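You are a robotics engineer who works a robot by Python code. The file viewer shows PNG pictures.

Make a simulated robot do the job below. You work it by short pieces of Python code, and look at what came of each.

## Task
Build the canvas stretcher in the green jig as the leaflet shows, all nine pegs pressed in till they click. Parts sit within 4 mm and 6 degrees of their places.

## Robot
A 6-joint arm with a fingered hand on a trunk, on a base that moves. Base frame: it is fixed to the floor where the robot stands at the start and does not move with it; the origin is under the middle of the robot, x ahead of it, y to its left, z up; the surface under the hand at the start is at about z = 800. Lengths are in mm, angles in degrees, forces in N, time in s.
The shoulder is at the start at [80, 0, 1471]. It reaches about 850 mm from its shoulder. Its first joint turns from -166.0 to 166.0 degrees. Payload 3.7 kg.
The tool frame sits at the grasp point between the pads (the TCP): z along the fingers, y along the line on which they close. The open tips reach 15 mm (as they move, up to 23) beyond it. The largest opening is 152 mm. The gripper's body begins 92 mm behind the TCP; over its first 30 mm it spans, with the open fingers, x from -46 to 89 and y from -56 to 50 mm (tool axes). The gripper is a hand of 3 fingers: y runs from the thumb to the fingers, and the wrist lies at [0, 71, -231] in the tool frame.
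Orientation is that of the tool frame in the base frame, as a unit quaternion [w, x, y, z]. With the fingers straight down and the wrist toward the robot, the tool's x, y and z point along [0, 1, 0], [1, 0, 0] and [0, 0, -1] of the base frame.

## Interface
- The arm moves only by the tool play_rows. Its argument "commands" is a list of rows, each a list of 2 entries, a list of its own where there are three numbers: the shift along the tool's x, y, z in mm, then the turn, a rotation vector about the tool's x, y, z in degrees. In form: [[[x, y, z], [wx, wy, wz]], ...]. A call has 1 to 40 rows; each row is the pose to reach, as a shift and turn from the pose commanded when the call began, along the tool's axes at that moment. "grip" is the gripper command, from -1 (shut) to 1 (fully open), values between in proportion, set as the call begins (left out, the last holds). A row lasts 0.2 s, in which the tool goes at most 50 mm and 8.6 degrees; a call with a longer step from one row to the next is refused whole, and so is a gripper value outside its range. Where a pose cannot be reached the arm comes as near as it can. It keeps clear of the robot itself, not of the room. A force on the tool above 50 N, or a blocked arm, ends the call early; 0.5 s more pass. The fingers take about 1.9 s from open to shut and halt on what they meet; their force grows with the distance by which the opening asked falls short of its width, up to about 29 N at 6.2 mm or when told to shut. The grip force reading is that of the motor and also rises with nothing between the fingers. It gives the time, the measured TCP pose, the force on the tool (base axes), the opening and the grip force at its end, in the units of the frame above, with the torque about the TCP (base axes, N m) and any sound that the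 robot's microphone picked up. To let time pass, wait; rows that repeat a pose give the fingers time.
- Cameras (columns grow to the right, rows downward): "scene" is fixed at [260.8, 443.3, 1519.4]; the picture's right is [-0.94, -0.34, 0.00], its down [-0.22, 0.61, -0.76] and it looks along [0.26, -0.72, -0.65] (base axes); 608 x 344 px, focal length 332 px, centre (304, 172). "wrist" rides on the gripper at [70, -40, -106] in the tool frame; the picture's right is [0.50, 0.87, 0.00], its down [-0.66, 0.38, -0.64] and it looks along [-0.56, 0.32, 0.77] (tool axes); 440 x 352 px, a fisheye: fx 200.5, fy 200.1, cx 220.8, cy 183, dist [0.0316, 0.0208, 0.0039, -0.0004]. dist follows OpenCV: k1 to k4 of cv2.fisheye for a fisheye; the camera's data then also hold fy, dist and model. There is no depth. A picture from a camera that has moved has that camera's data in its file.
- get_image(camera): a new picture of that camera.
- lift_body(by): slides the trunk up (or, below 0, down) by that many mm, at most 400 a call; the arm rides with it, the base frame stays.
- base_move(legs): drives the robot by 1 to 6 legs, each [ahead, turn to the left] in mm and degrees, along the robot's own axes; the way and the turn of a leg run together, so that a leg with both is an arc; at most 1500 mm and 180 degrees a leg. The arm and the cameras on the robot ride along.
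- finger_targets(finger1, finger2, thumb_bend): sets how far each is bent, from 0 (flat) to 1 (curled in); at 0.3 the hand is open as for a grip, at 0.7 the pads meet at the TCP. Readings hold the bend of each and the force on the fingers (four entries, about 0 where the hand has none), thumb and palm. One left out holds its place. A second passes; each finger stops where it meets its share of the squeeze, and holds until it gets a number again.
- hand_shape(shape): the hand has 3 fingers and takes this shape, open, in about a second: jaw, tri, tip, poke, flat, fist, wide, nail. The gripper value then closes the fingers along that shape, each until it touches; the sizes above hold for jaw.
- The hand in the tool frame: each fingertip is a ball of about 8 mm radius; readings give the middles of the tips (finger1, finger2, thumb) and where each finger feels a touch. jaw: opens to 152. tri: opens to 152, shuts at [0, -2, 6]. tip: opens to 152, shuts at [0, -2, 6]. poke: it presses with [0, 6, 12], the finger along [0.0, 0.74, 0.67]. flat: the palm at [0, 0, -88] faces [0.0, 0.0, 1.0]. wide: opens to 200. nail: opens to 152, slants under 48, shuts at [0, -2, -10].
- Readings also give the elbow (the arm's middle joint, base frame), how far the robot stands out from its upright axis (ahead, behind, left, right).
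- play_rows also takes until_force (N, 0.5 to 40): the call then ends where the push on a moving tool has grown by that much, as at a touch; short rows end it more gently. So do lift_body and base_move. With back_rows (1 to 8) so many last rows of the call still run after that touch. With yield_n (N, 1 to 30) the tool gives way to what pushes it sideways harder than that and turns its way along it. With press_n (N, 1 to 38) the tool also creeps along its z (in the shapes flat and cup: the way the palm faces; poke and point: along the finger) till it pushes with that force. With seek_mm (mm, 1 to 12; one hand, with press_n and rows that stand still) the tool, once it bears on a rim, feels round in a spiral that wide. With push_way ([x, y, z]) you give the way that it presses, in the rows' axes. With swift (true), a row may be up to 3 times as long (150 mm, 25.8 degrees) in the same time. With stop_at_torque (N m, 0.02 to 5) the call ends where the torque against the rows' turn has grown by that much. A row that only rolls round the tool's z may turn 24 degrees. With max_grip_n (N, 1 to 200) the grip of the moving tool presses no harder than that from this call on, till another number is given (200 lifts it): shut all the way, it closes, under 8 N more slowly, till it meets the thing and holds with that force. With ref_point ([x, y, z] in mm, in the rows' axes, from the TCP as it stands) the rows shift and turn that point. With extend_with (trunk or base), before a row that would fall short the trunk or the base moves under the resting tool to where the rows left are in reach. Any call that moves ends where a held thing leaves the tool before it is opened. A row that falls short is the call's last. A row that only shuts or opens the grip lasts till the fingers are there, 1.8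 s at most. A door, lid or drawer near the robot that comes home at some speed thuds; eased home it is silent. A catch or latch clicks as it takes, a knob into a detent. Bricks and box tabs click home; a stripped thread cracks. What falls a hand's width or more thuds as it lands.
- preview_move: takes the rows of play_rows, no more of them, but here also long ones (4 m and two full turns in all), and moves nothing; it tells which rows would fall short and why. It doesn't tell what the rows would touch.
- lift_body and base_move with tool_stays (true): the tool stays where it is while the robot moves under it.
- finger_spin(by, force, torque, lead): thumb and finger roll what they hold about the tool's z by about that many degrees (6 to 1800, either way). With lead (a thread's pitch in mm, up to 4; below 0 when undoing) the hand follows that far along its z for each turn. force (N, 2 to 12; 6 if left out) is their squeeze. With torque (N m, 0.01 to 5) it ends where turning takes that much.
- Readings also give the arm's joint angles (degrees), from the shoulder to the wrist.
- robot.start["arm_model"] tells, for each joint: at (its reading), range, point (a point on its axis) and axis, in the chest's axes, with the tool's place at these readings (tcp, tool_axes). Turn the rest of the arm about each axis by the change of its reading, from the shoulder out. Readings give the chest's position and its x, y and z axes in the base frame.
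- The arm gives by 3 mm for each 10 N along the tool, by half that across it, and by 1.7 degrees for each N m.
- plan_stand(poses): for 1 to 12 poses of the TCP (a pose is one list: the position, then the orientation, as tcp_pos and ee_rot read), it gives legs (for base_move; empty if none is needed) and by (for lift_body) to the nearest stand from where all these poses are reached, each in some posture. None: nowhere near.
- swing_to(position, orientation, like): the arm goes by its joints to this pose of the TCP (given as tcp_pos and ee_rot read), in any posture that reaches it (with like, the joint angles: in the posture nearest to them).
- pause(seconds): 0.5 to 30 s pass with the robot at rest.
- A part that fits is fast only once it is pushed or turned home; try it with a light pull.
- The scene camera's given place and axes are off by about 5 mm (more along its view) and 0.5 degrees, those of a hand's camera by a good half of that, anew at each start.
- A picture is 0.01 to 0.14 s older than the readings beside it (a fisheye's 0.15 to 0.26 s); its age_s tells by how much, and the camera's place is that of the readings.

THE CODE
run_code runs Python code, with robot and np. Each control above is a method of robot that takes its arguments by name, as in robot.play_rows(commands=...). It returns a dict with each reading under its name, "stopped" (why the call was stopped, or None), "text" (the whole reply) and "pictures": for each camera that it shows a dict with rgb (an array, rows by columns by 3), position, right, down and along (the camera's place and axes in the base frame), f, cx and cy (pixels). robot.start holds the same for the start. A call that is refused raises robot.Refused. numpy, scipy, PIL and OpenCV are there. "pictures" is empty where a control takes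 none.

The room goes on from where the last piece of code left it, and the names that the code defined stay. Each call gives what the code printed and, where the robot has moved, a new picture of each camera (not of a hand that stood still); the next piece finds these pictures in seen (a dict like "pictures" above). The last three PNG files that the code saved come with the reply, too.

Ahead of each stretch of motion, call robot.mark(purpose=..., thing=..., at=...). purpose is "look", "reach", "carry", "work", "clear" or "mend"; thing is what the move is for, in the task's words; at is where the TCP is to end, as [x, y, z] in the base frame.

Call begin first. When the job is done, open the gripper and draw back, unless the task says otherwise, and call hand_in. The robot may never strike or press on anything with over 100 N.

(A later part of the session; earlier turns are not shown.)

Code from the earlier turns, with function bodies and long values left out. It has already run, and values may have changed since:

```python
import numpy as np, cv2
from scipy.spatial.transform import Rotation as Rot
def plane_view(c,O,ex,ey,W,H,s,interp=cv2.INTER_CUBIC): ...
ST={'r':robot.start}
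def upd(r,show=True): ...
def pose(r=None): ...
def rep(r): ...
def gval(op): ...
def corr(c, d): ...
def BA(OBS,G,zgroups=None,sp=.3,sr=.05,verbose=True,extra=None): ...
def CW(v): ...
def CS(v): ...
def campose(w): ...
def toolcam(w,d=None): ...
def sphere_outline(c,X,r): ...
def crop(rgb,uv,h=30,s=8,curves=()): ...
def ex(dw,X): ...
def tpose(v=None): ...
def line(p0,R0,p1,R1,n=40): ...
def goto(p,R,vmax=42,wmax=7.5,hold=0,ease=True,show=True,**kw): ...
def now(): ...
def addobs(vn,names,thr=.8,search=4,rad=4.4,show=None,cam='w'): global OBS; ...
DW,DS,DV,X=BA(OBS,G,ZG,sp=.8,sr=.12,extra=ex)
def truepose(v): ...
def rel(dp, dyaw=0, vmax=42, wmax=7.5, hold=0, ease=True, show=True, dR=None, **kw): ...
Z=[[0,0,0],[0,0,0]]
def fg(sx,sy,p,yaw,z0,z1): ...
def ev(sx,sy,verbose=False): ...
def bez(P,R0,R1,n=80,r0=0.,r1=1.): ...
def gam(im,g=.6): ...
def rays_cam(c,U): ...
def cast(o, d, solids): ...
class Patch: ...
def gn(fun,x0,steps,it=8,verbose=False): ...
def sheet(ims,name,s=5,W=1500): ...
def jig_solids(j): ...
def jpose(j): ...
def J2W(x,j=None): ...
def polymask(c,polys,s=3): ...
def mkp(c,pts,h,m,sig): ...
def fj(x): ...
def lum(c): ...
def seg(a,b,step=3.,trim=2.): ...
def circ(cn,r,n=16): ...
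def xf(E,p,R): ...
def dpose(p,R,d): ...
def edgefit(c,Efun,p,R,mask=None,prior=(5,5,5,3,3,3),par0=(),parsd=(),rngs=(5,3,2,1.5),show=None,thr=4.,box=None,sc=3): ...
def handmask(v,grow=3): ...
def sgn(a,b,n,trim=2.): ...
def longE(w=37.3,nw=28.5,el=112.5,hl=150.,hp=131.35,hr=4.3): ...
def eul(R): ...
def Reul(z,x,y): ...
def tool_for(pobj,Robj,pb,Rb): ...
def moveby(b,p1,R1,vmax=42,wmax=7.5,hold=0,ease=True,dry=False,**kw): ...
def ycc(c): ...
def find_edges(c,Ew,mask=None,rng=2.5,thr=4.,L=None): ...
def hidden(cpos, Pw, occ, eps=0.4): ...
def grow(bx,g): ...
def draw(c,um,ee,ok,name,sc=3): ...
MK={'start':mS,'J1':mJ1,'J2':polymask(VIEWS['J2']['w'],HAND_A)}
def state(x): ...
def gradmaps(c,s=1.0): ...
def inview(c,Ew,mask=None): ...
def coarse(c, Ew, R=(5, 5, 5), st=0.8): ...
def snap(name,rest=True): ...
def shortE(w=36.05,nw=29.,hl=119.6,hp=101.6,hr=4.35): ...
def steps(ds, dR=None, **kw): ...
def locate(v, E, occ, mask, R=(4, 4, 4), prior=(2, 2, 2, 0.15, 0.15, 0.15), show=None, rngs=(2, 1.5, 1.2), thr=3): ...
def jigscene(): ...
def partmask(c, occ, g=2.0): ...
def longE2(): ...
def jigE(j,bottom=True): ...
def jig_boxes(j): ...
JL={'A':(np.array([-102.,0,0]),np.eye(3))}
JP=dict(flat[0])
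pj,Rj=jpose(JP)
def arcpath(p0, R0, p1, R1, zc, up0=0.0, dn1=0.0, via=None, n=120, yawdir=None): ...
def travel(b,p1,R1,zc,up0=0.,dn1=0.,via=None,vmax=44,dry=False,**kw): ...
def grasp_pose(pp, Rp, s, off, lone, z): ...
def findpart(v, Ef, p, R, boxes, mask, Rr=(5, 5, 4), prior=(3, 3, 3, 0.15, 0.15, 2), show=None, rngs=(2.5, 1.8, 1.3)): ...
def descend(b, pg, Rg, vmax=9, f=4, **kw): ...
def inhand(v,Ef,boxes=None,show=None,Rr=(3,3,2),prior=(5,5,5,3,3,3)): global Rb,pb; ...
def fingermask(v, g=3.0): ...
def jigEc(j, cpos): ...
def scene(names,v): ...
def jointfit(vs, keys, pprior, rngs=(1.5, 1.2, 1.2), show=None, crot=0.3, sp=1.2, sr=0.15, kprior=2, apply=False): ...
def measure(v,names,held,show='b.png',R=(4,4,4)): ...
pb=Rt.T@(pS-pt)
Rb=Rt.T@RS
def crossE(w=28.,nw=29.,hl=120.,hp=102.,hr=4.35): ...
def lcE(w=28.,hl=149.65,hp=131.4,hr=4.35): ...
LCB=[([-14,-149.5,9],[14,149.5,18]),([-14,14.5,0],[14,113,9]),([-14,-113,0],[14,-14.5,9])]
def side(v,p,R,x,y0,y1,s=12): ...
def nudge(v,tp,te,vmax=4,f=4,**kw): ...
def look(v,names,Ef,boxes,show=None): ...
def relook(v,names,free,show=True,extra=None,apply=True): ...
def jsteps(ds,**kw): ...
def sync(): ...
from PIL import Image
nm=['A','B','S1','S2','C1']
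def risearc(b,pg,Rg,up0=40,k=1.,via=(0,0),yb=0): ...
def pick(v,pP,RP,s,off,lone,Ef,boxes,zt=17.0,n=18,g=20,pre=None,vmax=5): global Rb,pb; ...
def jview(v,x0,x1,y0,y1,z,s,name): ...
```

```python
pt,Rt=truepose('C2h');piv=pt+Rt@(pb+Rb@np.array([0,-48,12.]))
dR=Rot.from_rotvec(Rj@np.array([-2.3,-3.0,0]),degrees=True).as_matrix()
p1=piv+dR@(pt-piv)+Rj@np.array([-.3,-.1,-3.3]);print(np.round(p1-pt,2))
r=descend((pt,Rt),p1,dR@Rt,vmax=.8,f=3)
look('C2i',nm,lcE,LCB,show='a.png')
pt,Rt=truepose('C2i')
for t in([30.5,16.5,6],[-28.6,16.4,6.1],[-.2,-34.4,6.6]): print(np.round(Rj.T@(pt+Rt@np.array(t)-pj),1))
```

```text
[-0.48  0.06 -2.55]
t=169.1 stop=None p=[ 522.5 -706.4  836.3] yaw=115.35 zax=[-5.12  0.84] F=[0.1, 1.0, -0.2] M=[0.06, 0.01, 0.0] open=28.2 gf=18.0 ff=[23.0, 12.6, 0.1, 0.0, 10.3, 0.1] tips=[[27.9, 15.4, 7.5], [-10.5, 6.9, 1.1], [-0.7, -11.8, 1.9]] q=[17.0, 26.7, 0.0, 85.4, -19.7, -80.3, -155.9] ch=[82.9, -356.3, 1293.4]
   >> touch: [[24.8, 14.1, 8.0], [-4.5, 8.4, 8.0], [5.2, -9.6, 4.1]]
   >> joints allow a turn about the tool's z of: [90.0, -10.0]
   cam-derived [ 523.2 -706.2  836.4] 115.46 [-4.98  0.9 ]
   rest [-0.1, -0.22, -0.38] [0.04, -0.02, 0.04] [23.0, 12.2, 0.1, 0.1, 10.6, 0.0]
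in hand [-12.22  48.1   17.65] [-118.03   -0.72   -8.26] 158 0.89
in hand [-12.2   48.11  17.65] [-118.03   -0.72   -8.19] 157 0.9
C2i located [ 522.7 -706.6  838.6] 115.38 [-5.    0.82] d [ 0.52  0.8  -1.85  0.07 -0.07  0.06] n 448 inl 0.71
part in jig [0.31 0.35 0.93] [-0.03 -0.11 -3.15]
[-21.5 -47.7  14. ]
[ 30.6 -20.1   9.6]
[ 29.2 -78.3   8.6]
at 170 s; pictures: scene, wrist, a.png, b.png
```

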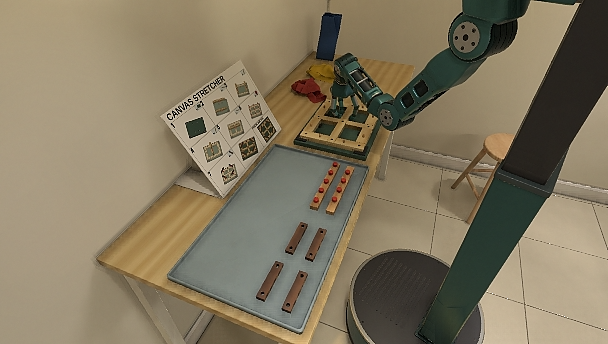

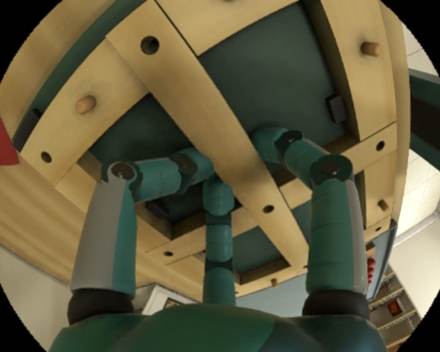

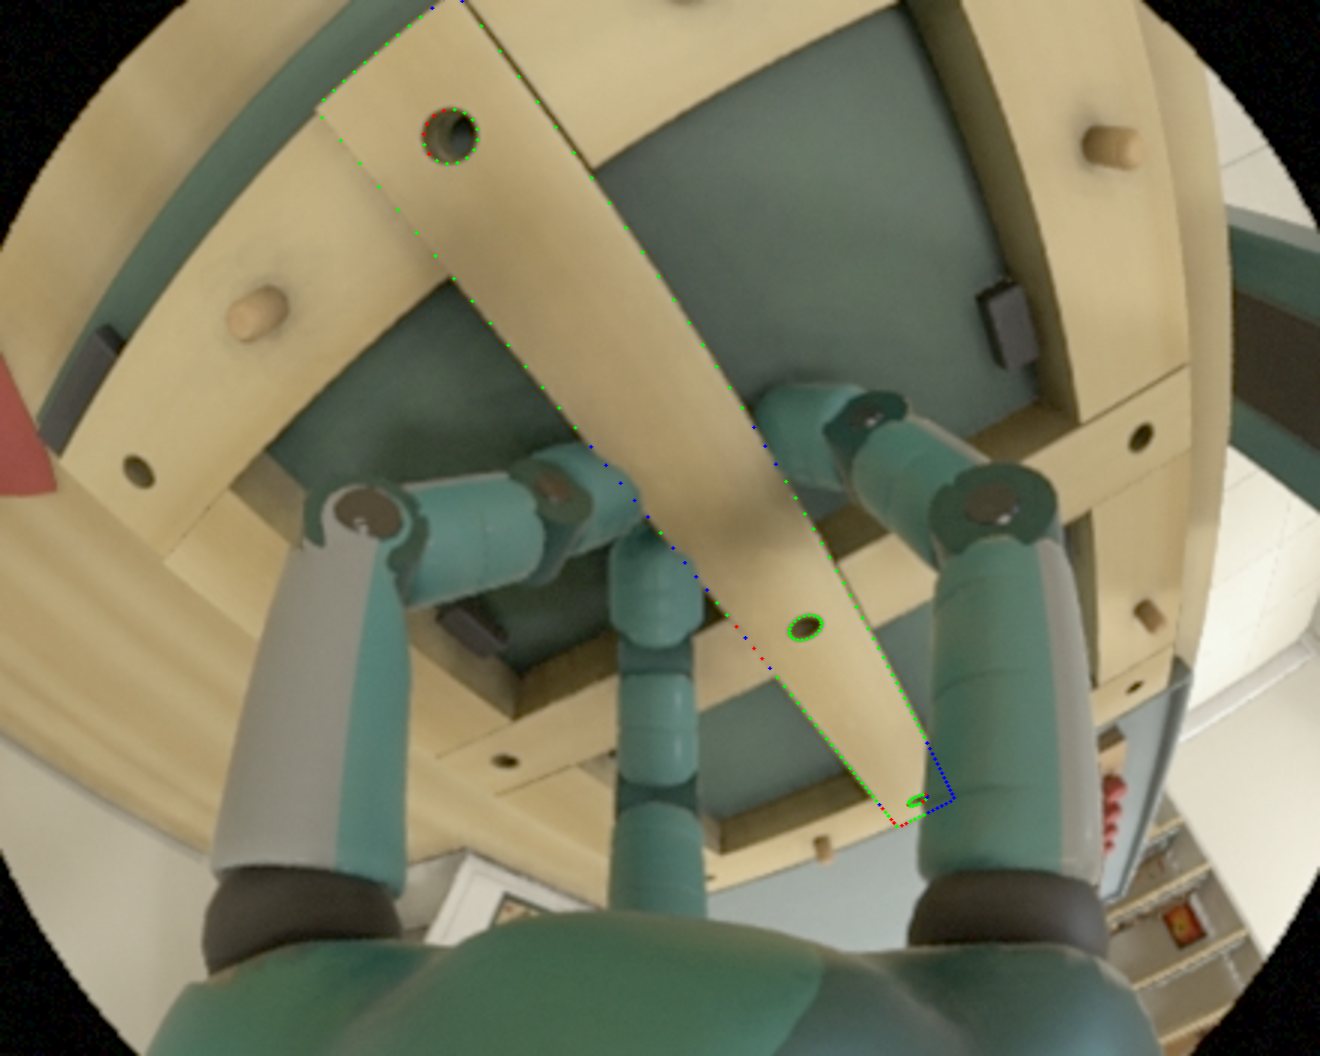

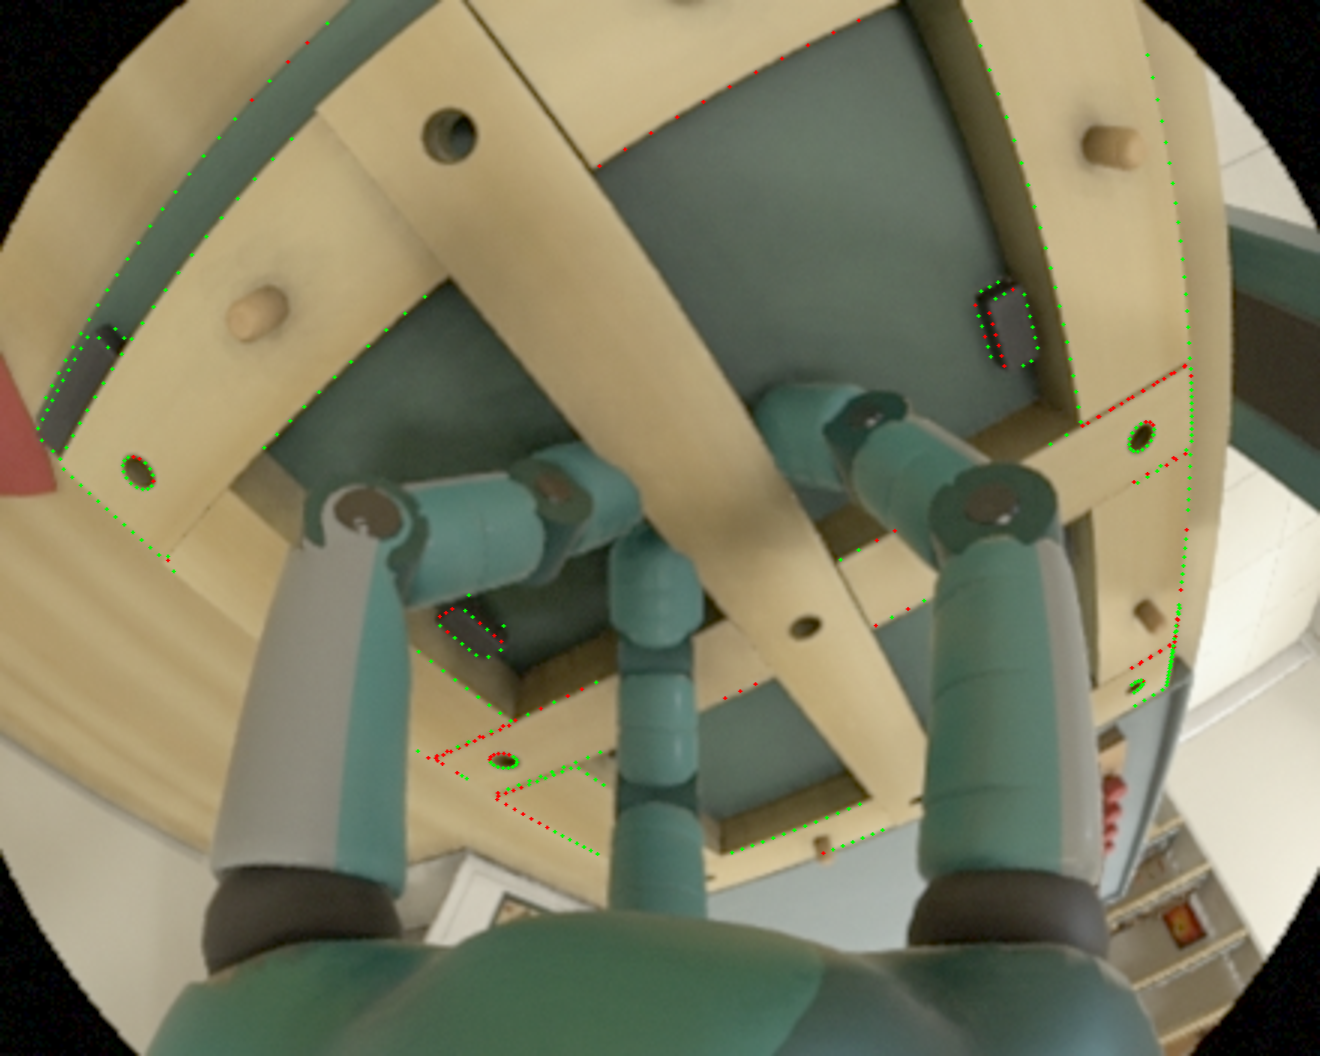

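```python
JL['C2']=(np.array([-0.4,0.3,0.]),Reul(-0.03,0,0));JL['C1']=(np.array([-0.6,0.0,0.]),Reul(-89.8,0,0));sync()
nm=['A','B','S1','S2','C1','C2']
robot.mark(purpose='clear',thing='long cross bar',at=[float(x) for x in pose()[0]+[0,0,50]])
r=upd(robot.play_rows(commands=[Z],grip=gval(33),max_grip_n=1))
w=snap('C2j');rep(ST['r'])
MK['C2j']=fingermask('C2j');locate('C2j',*scene(nm,'C2j'),MK['C2j'],prior=(2,2,2,.25,.25,.25),show='a.png')
pt,Rt=truepose('C2j');print('tips in jig',[np.round(Rj.T@(pt+Rt@np.array(t)-pj),1).tolist() for t in ST['r']['fingertips']])
```

```text
t=170.7 stop=None p=[ 520.3 -709.2  838.8] yaw=115.10 zax=[-5.12  0.85] F=[-4.5, -4.2, 3.0] M=[0.17, -0.12, -0.08] open=32.3 gf=0.0 ff=[4.7, 6.3, 0.1, 0.0, 0.5, 0.1] tips=[[25.0, 15.3, 7.8], [-21.1, 12.5, 6.4], [0.1, -26.8, 7.2]] q=[17.3, 26.7, 0.0, 85.7, -19.7, -80.5, -156.0] ch=[83.4, -357.4, 1293.1]
   >> mean force: [-1.69, -1.03, 1.22]
   >> touch: [[19.9, 11.9, 6.8], [-37.1, 22.6, -1.0], [6.6, -23.3, 8.3]]
   >> joints allow a turn about the tool's z of: [90.0, -10.0]
t=171.2 stop=None p=[ 520.  -709.5  838.7] yaw=115.21 zax=[-4.92  1.01] F=[-5.6, -3.5, 2.7] M=[0.18, -0.11, -0.04] open=33.5 gf=0.0 ff=[6.9, 6.7, 0.0, 0.0, 2.1, 0.1] tips=[[25.2, 14.1, 6.8], [-21.4, 12.2, 6.2], [-0.1, -26.2, 5.9]] q=[17.3, 26.7, 0.0, 85.7, -19.6, -80.6, -156.0] ch=[83.3, -357.7, 1293.1]
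   >> mean force: [-4.89, -3.54, 3.26]
   >> touch: [[20.6, 12.1, 7.5], [-37.3, 23.2, -0.7], [5.5, -23.7, 7.0]]
C2j located [ 518.7 -708.8  839.7] 115.13 [-4.5   1.02] d [ 2.64 -2.31 -1.41 -0.28 -0.24 -0.14] n 601 inl 0.49
tips in jig [[-19.7, -49.6, 13.6], [22.4, -29.6, 11.2], [21.4, -73.5, 10.9]]
at 171 s; pictures: scene, wrist, a.png
```

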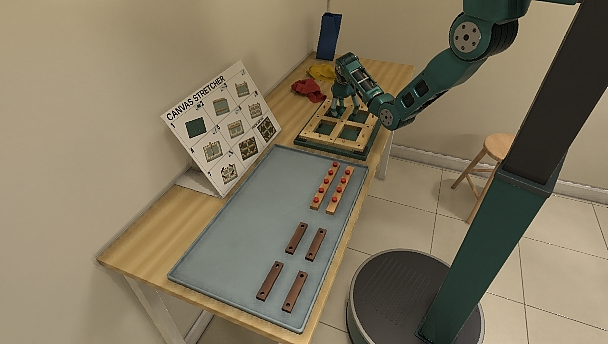

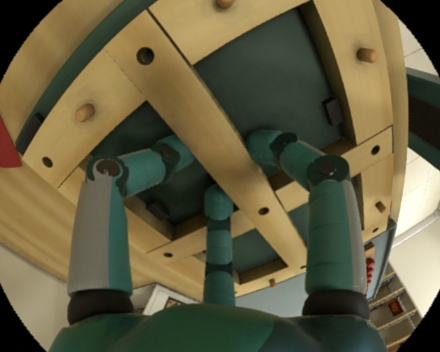

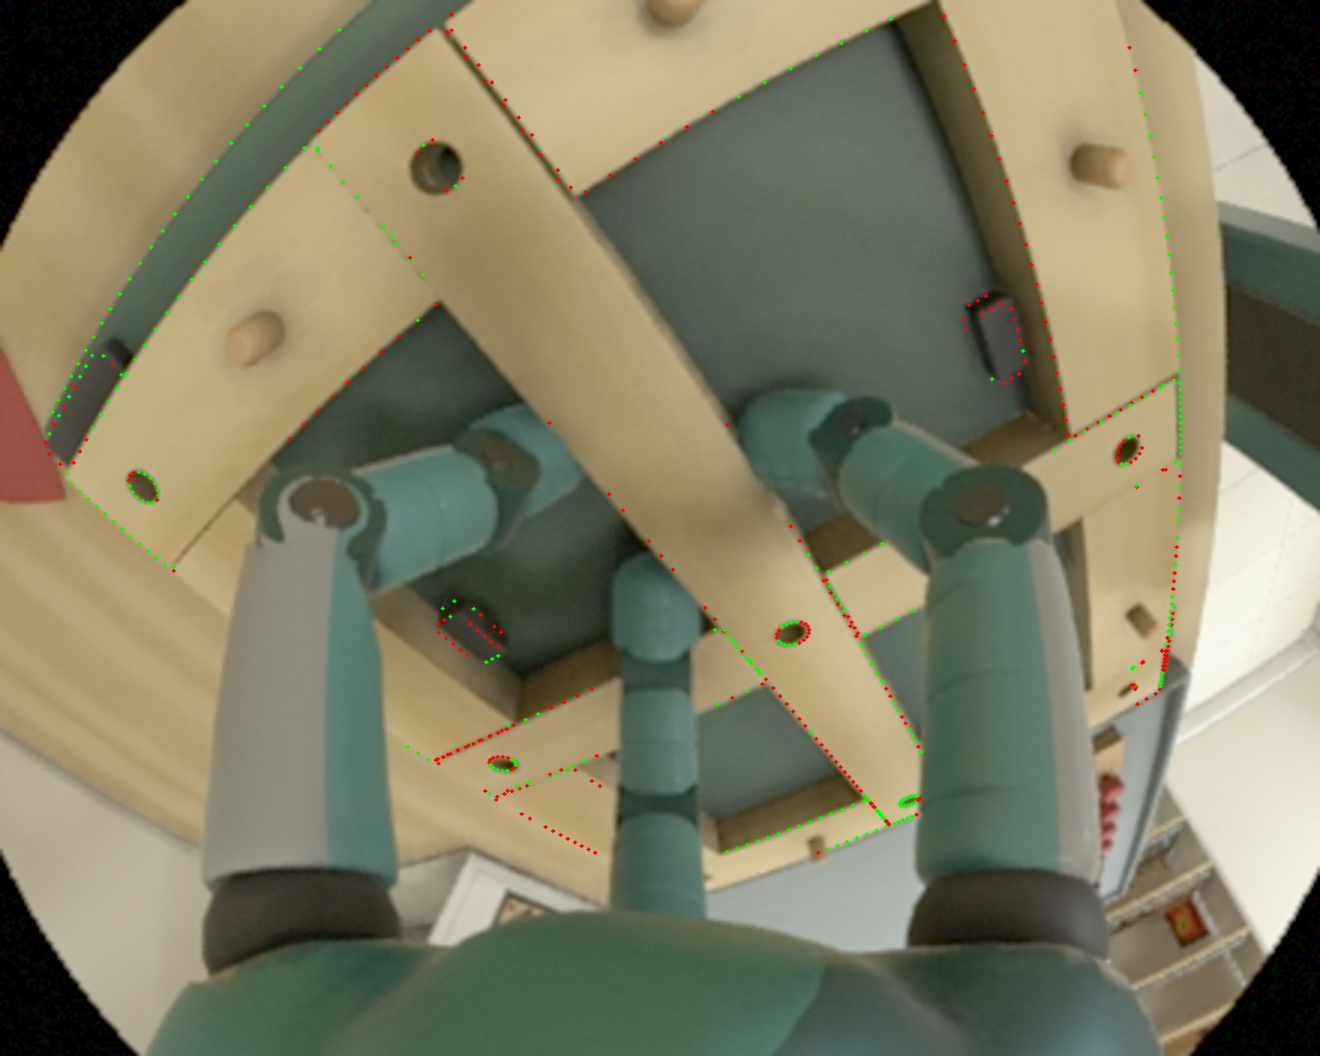

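```python
print(JP)
FR=[2,2,.01,.01,.01,.5]
jointfit({'C2j':nm},[],{k:FR for k in nm},show='C2j',rngs=(3,2,1.5,1.2),sp=2.5,sr=.25,apply=False);
```

```text
{'cx': np.float64(511.23865383303854), 'cy': np.float64(-658.0038283941614), 'a': np.float64(-2.4722880518672112), 'zt': np.float64(821.6101486148391), 'Px': np.float64(137.55309519317092), 'Py': np.float64(167.29930544082433), 'T': np.float64(17.318987222617046), 'Ix': np.float64(121.31892014856092), 'Iy': np.float64(150.7027375145651), 'ws': np.float64(11.347735013065906), 'hs': np.float64(6.139731968183984), 'ex': np.float64(91.30977995920179), 'ey': np.float64(110.6166958836432), 'Kx': np.float64(83.28167758948392), 'wk': np.float64(9.848316440812773), 'Ky': np.float64(39.831678606332034), 'lk': np.float64(9.729217449561698), 'Pn': np.float64(137.95267745473618), 'Pf': np.float64(136.04058929047525), 'Pl': np.float64(166.03031395534848), 'Pr': np.float64(165.0882791544632), 'rb': np.float64(2.138537479888276)}
cost 154.3 {} common rot [-0.03 -0.12  0.01]
  C2j [ 1.33 -0.65 -1.19 -0.06 -0.2   0.02]
  A [-101.76    1.46    0.  ] [ 0.06 -0.   -0.  ]
  B [102.38   2.39   0.  ] [ 0.19 -0.   -0.  ]
  S1 [   1.2  -131.04   -0.  ] [-89.92   0.     0.  ]
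  S2 [  1.37 131.28  -0.03] [-89.64  -0.01  -0.  ]
  C1 [ 1.84  0.99 -0.  ] [-89.75  -0.    -0.  ]
  C2 [1.79 0.6  0.  ] [ 0.08  0.   -0.  ]
at 171 s; pictures: a.png
```

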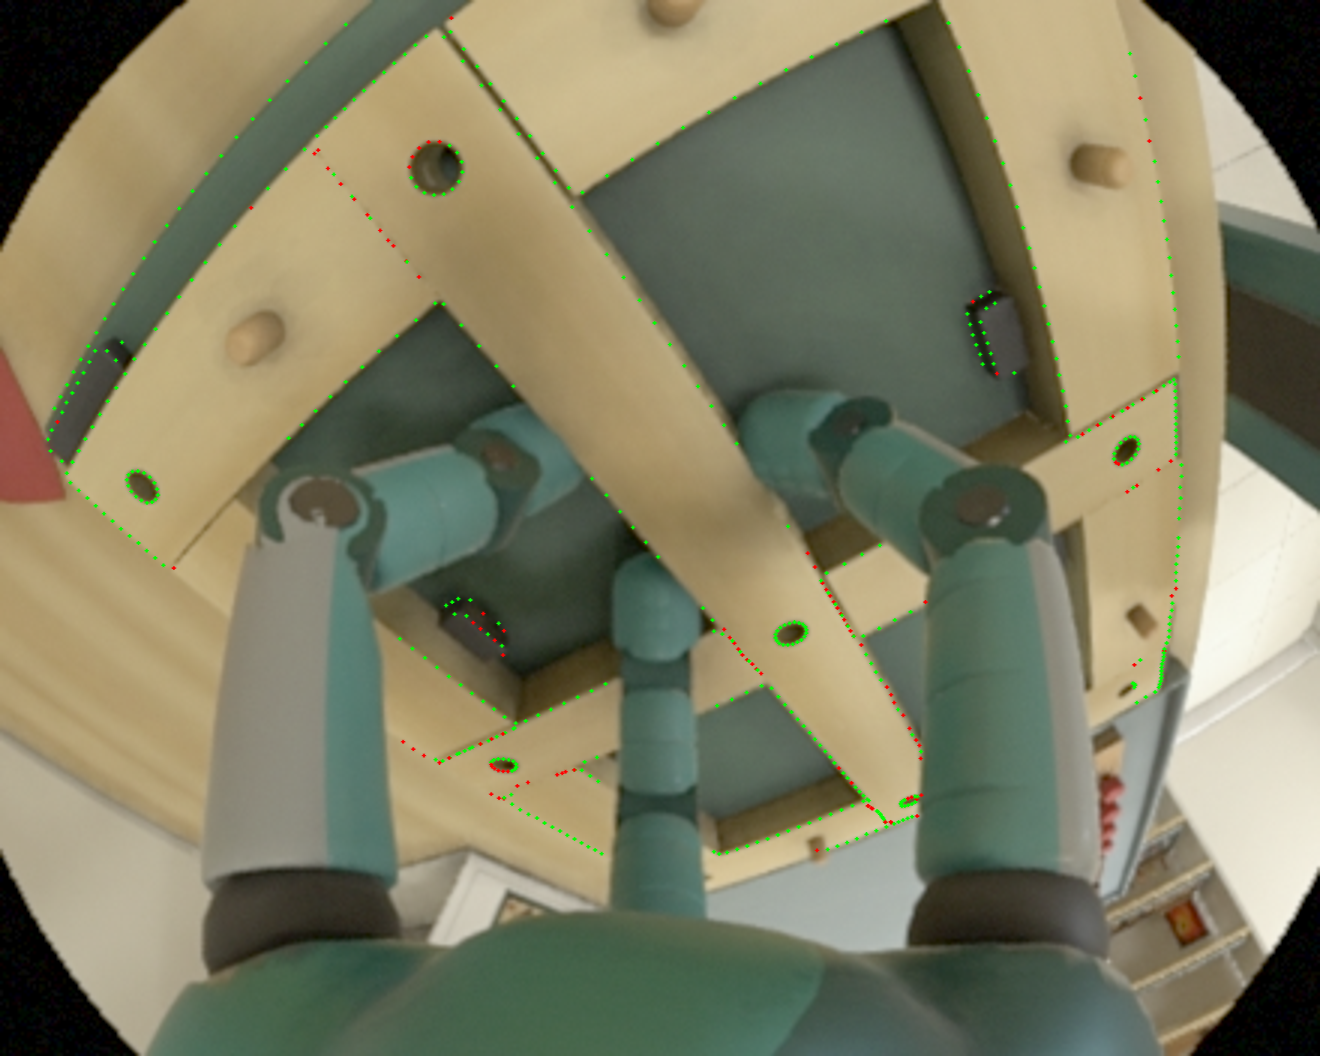

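```python
jointfit({'C2j':nm},[],{k:FR for k in nm},rngs=(3,2,1.5,1.2),sp=2.5,sr=.25,apply=True);
JL['A']=(np.array([-101.9,0.1,0]),Reul(0.03,0,0));JL['B']=(np.array([102.9,0.9,0]),Reul(0.05,0,0));sync()
robot.mark(purpose='mend',thing='long cross bar',at=[float(x) for x in pose()[0]+[-2,-1,0]])
r=jsteps([(-2,-1.5,0),(-3.7,-2.8,0),(-5,-3.6,0)])
w=snap('C2k');rep(ST['r'])
MK['C2k']=fingermask('C2k');DV['C2k']=np.zeros(6)
for k in('S1','S2','C1','C2'): JL[k]=(JL[k][0]-[1,0,0],JL[k][1])
sync();locate('C2k',*scene(nm,'C2k'),MK['C2k'],prior=(2,2,2,.25,.25,.25))
FX={k:FR for k in nm};FX['A']=FX['B']=[.7,.15,.01,.01,.01,.15]
jointfit({'C2k':nm},[],FX,show='C2k',rngs=(3,2,1.5,1.2),sp=2.5,sr=.25,apply=True);
pt,Rt=truepose('C2k');print('tips in jig',[np.round(Rj.T@(pt+Rt@np.array(t)-pj),1).tolist() for t in ST['r']['fingertips']])
```

```text
cost 154.3 {} common rot [-0.03 -0.12  0.01]
  C2j [ 1.33 -0.65 -1.19 -0.06 -0.2   0.02]
  A [-101.76    1.46    0.  ] [ 0.06 -0.   -0.  ]
  B [102.38   2.39   0.  ] [ 0.19 -0.   -0.  ]
  S1 [   1.2  -131.04   -0.  ] [-89.92   0.     0.  ]
  S2 [  1.37 131.28  -0.03] [-89.64  -0.01  -0.  ]
  C1 [ 1.84  0.99 -0.  ] [-89.75  -0.    -0.  ]
  C2 [1.79 0.6  0.  ] [ 0.08  0.   -0.  ]
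t=172.3 stop=None p=[ 518.2 -709.9  838.2] yaw=115.33 zax=[-4.81  1.03] F=[1.5, -0.4, 2.8] M=[0.17, -0.15, -0.08] open=33.9 gf=0.1 ff=[10.1, 7.1, 0.0, 0.0, 9.1, 0.1] tips=[[24.4, 14.3, 6.5], [-22.9, 13.2, 5.9], [0.0, -25.0, 5.8]] q=[17.9, 26.6, 0.0, 86.1, -19.0, -80.5, -156.6] ch=[83.0, -358.1, 1292.3]
   >> touch: [[19.1, 11.4, 5.3], [-36.6, 23.1, -0.1], [5.4, -21.9, 7.2]]
   >> joints allow a turn about the tool's z of: [90.0, -10.0]
   cam-derived [ 519.9 -709.2  838.7] 115.42 [-4.79  1.13]
t=172.8 stop=None p=[ 518.1 -710.   838.4] yaw=115.33 zax=[-4.81  1.03] F=[1.1, -0.5, 4.0] M=[0.24, -0.13, -0.05] open=33.3 gf=0.1 ff=[11.7, 7.5, 0.1, 0.0, 9.6, 0.0] tips=[[24.4, 14.3, 6.5], [-23.4, 12.6, 6.8], [0.0, -25.0, 5.8]] q=[17.9, 26.6, 0.0, 86.1, -19.0, -80.5, -156.6] ch=[82.9, -358.0, 1292.3]
   >> mean force: [1.13, -0.57, 2.53]
   >> touch: [[18.7, 11.5, 6.0], [-36.4, 23.6, -0.6], [5.1, -23.6, 7.0]]
C2k located [ 518.1 -710.   840.1] 115.23 [-4.37  1.08] d [ 2.06 -0.97 -1.92 -0.14 -0.41 -0.09] n 683 inl 0.67
cost 168.8 {} common rot [ 0.04 -0.21  0.04]
  C2k [ 1.23 -0.1  -1.68  0.07 -0.34  0.06]
  A [-101.63   -0.3    -0.  ] [-0.06  0.   -0.  ]
  B [102.22   1.95   0.  ] [ 0.2 -0.   0. ]
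  S1 [   1.04 -130.97   -0.  ] [-89.98   0.     0.  ]
  S2 [  1.9  130.5   -0.03] [-89.53  -0.01  -0.  ]
  C1 [ 1.9   0.93 -0.  ] [-89.87  -0.    -0.  ]
  C2 [1.78 0.55 0.  ] [-0.05  0.   -0.  ]
tips in jig [[-18.8, -50.3, 14.3], [24.2, -29.5, 10.8], [21.0, -73.7, 11.4]]
at 173 s; pictures: scene, wrist, a.png
```

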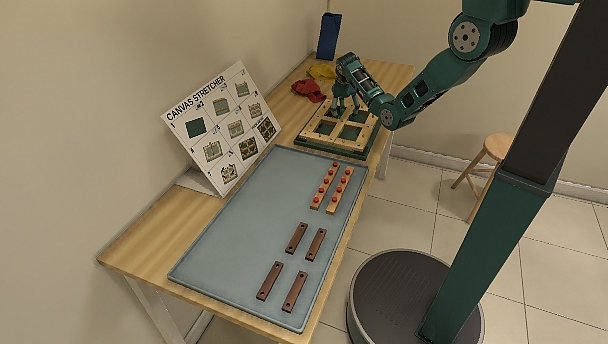

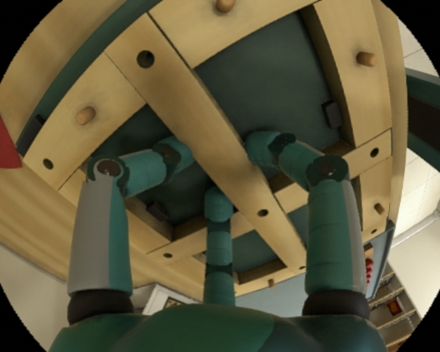

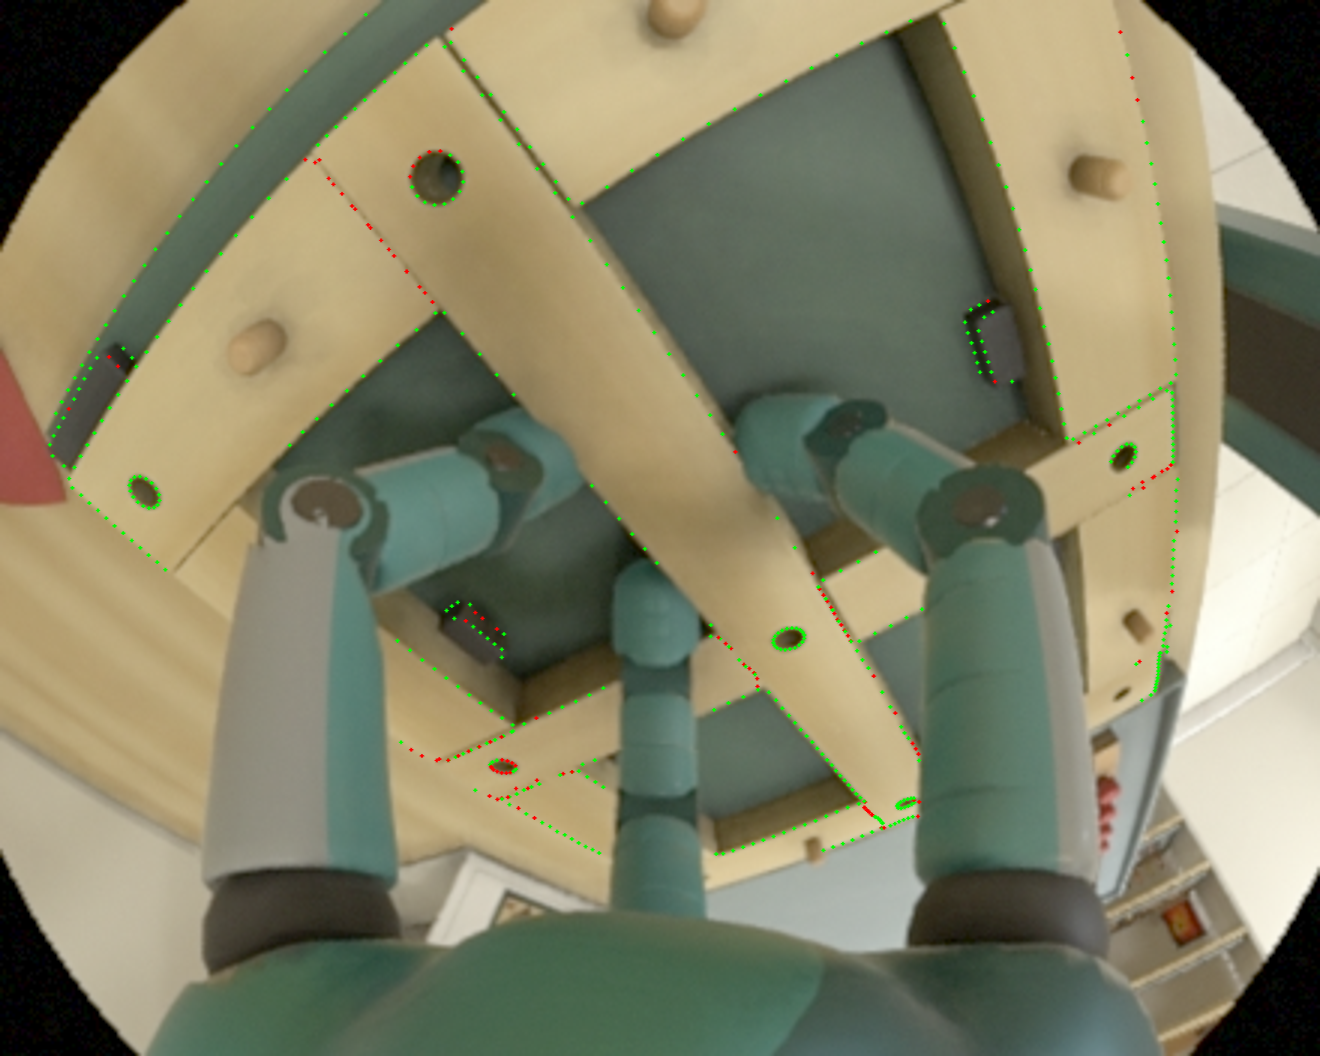

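```python
r=jsteps([(-1.6,-.7,.6),(-3.2,-1.4,1.2)])
w=snap('C2l');rep(ST['r'])
MK['C2l']=fingermask('C2l');DV['C2l']=np.zeros(6)
JL['A']=(np.array([-101.7,0.1,0]),Reul(0.0,0,0));JL['B']=(np.array([102.8,0.9,0]),Reul(0.05,0,0))
for k in('S1','S2','C1','C2'): JL[k]=(JL[k][0]-[.7,0,0],JL[k][1])
sync();locate('C2l',*scene(nm,'C2l'),MK['C2l'],prior=(2,2,2,.25,.25,.25))
jointfit({'C2l':nm},[],FX,show='C2l',rngs=(3,2,1.5,1.2),sp=2.5,sr=.25,apply=True);
pt,Rt=truepose('C2l');print('tips in jig',[np.round(Rj.T@(pt+Rt@np.array(t)-pj),1).tolist() for t in ST['r']['fingertips']])
```

```text
t=173.7 stop=None p=[ 515.6 -710.6  838.2] yaw=115.57 zax=[-4.95  1.1 ] F=[3.1, 1.5, 1.0] M=[0.18, -0.07, 0.03] open=34.3 gf=0.1 ff=[13.7, 7.4, 0.1, 0.0, 12.5, 0.1] tips=[[23.6, 13.2, 6.6], [-21.7, 13.3, 7.2], [-0.1, -26.6, 5.6]] q=[18.3, 26.2, 0.0, 86.9, -18.7, -80.8, -157.3] ch=[84.3, -356.9, 1291.6]
   >> touch: [[18.1, 10.7, 5.8], [-29.5, 22.1, 2.0], [5.1, -22.5, 6.5]]
   >> joints allow a turn about the tool's z of: [90.0, -10.0]
   cam-derived [ 516.4 -709.8  839.8] 115.55 [-4.71  1.11]
t=174.2 stop=None p=[ 515.6 -710.6  838.1] yaw=115.57 zax=[-4.92  0.99] F=[3.5, 1.1, 0.3] M=[0.14, -0.07, 0.05] open=34.4 gf=0.1 ff=[14.4, 7.4, 0.1, 0.0, 13.0, 0.0] tips=[[23.6, 13.2, 6.6], [-22.1, 12.6, 5.7], [-0.1, -26.6, 5.6]] q=[18.2, 26.2, 0.0, 86.8, -18.7, -80.8, -157.3] ch=[84.2, -356.9, 1291.6]
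   >> mean force: [2.63, 1.42, 0.82]
   >> touch: [[18.6, 10.5, 6.9], [-30.2, 21.1, 1.7], [5.2, -22.3, 6.2]]
C2l located [ 516.5 -710.1  840.8] 115.56 [-5.12  0.73] d [-0.48  1.67 -0.88  0.48  0.09  0.1 ] n 655 inl 0.47
cost 194.8 {} common rot [ 0.07 -0.13  0.  ]
  C2l [ 0.8  -0.12 -1.15  0.12 -0.22  0.01]
  A [-101.76    0.28   -0.  ] [-0.16  0.   -0.  ]
  B [102.12   1.56   0.  ] [ 0.32 -0.    0.  ]
  S1 [  -0.79 -131.51   -0.01] [-90.41  -0.01   0.  ]
  S2 [  1.71 129.77  -0.03] [-89.23  -0.01  -0.  ]
  C1 [ 0.1  -0.35 -0.01] [-89.82  -0.    -0.  ]
  C2 [-0.19 -0.55  0.01] [-0.43 -0.   -0.  ]
tips in jig [[-20.9, -51.7, 14.5], [19.7, -30.7, 12.3], [18.6, -75.7, 11.9]]
at 174 s; pictures: scene, wrist, a.png
```

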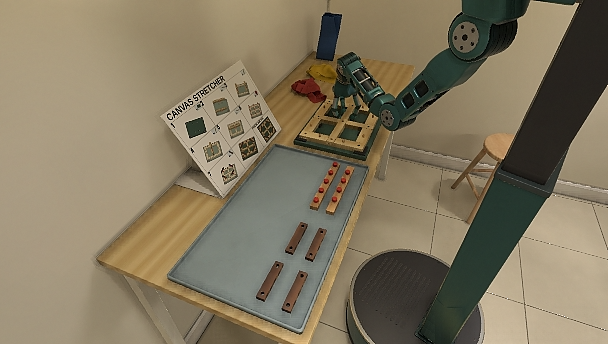

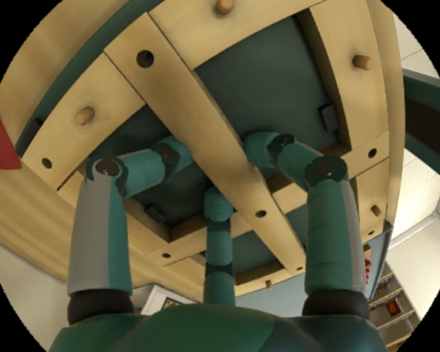

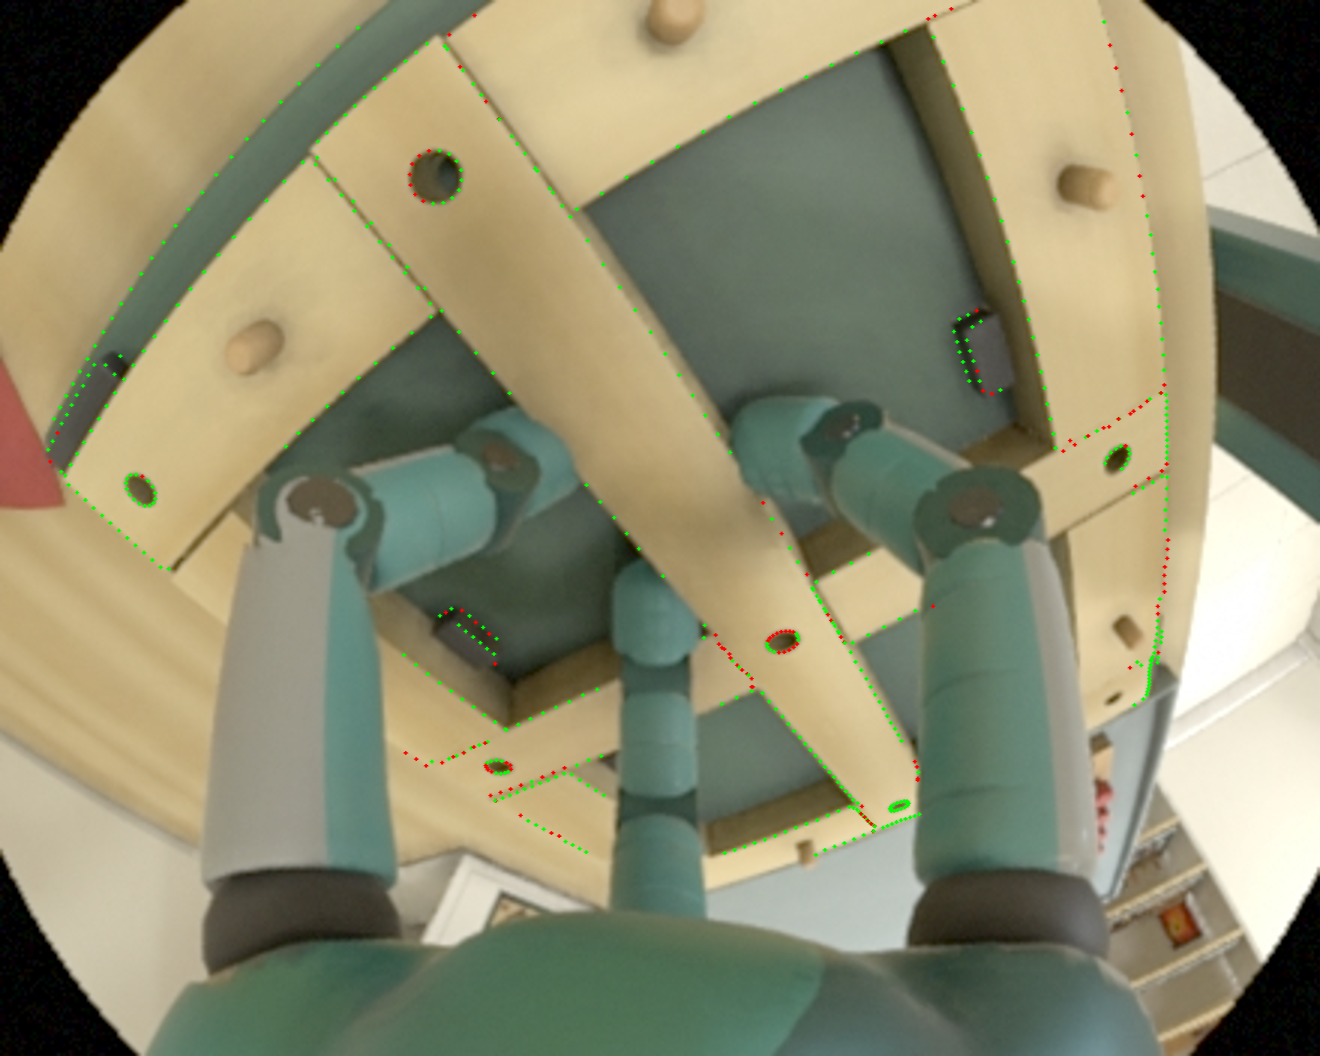

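```python
robot.mark(purpose='clear',thing='long cross bar',at=[float(x) for x in pose()[0]+[0,-10,50]])
r=jsteps([(.8,-.4,.4),(1.3,-4,3),(1.5,-8,9),(1.5,-10,19),(1.5,-8,34),(1.5,0,48)],grip=gval(47))
w=snap('F1');rep(ST['r'])
MK['F1']=fingermask('F1');DV['F1']=np.zeros(6)
JL['A']=(np.array([-101.7,0.3,0]),Reul(0.0,0,0));JL['B']=(np.array([102.6,0.9,0]),Reul(0.05,0,0));JL['S2']=(np.array([1.,131.5,0]),Reul(-89.8,0,0));sync()
locate('F1',*scene(nm,'F1'),MK['F1'],prior=(2,2,2,.25,.25,.25))
jointfit({'F1':nm},[],FX,show='F1',rngs=(3,2,1.5,1.2),sp=2.5,sr=.25,apply=True);
def jview(v,x0,x1,y0,y1,z,s,name=None):
    im=plane_view(CW(v),J2W([x1,y1,z]),-Rj[:,1],-Rj[:,0],y1-y0,x1-x0,s)
    if name: Image.fromarray(im).save(name)
    return im
jview('F1',-140,140,-170,170,18,3.5,'b.png');
```

```text
t=176.3 stop=None p=[ 516.7 -710.5  887.1] yaw=115.35 zax=[-5.07  0.62] F=[-0.4, -0.1, -0.3] M=[0.02, -0.04, 0.01] open=49.3 gf=0.7 ff=[0.0, 0.0, 0.0, 0.1, 0.0, 0.0] tips=[[25.9, 15.2, 6.0], [-28.3, 15.8, 5.4], [0.5, -33.9, 5.9]] q=[17.9, 29.1, 0.0, 92.9, -19.1, -89.1, -159.8] ch=[83.3, -357.5, 1293.2]
   >> joints allow a turn about the tool's z of: [70.0, -10.0]
   cam-derived [ 518.  -709.1  887.6] 115.48 [-4.9   0.65]
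t=176.8 stop=None p=[ 516.1 -711.3  885.8] yaw=115.46 zax=[-5.12  0.83] F=[0.6, -0.2, -0.1] M=[0.02, 0.01, 0.0] open=48.0 gf=0.2 ff=[0.0, 0.0, 0.1, 0.0, 0.0, 0.0] tips=[[25.9, 15.2, 6.0], [-28.3, 15.8, 5.4], [-0.1, -32.9, 6.0]] q=[17.9, 29.1, 0.0, 92.7, -19.0, -89.1, -159.9] ch=[83.3, -357.7, 1293.2]
   >> mean force: [0.23, -0.11, -0.25]
F1 located [ 515.9 -709.6  888.2] 115.22 [-4.75  0.62] d [ 2.84  0.1  -1.24 -0.11 -0.4  -0.09] n 762 inl 0.53
cost 200.5 {} common rot [ 0.   -0.16 -0.02]
  F1 [ 1.78  0.33 -1.63  0.01 -0.27 -0.03]
  A [-102.07   -0.05    0.  ] [-0.05 -0.    0.  ]
  B [102.42   0.56   0.  ] [ 0.1  0.  -0. ]
  S1 [   0.14 -132.44   -0.01] [-90.28  -0.01   0.  ]
  S2 [  1.29 131.19   0.  ] [-89.6  -0.    0. ]
  C1 [ 1.21 -1.14 -0.01] [-89.87  -0.01  -0.  ]
  C2 [ 0.24 -1.32  0.01] [-0.23 -0.   -0.  ]
at 177 s; pictures: scene, wrist, a.png, b.png
```

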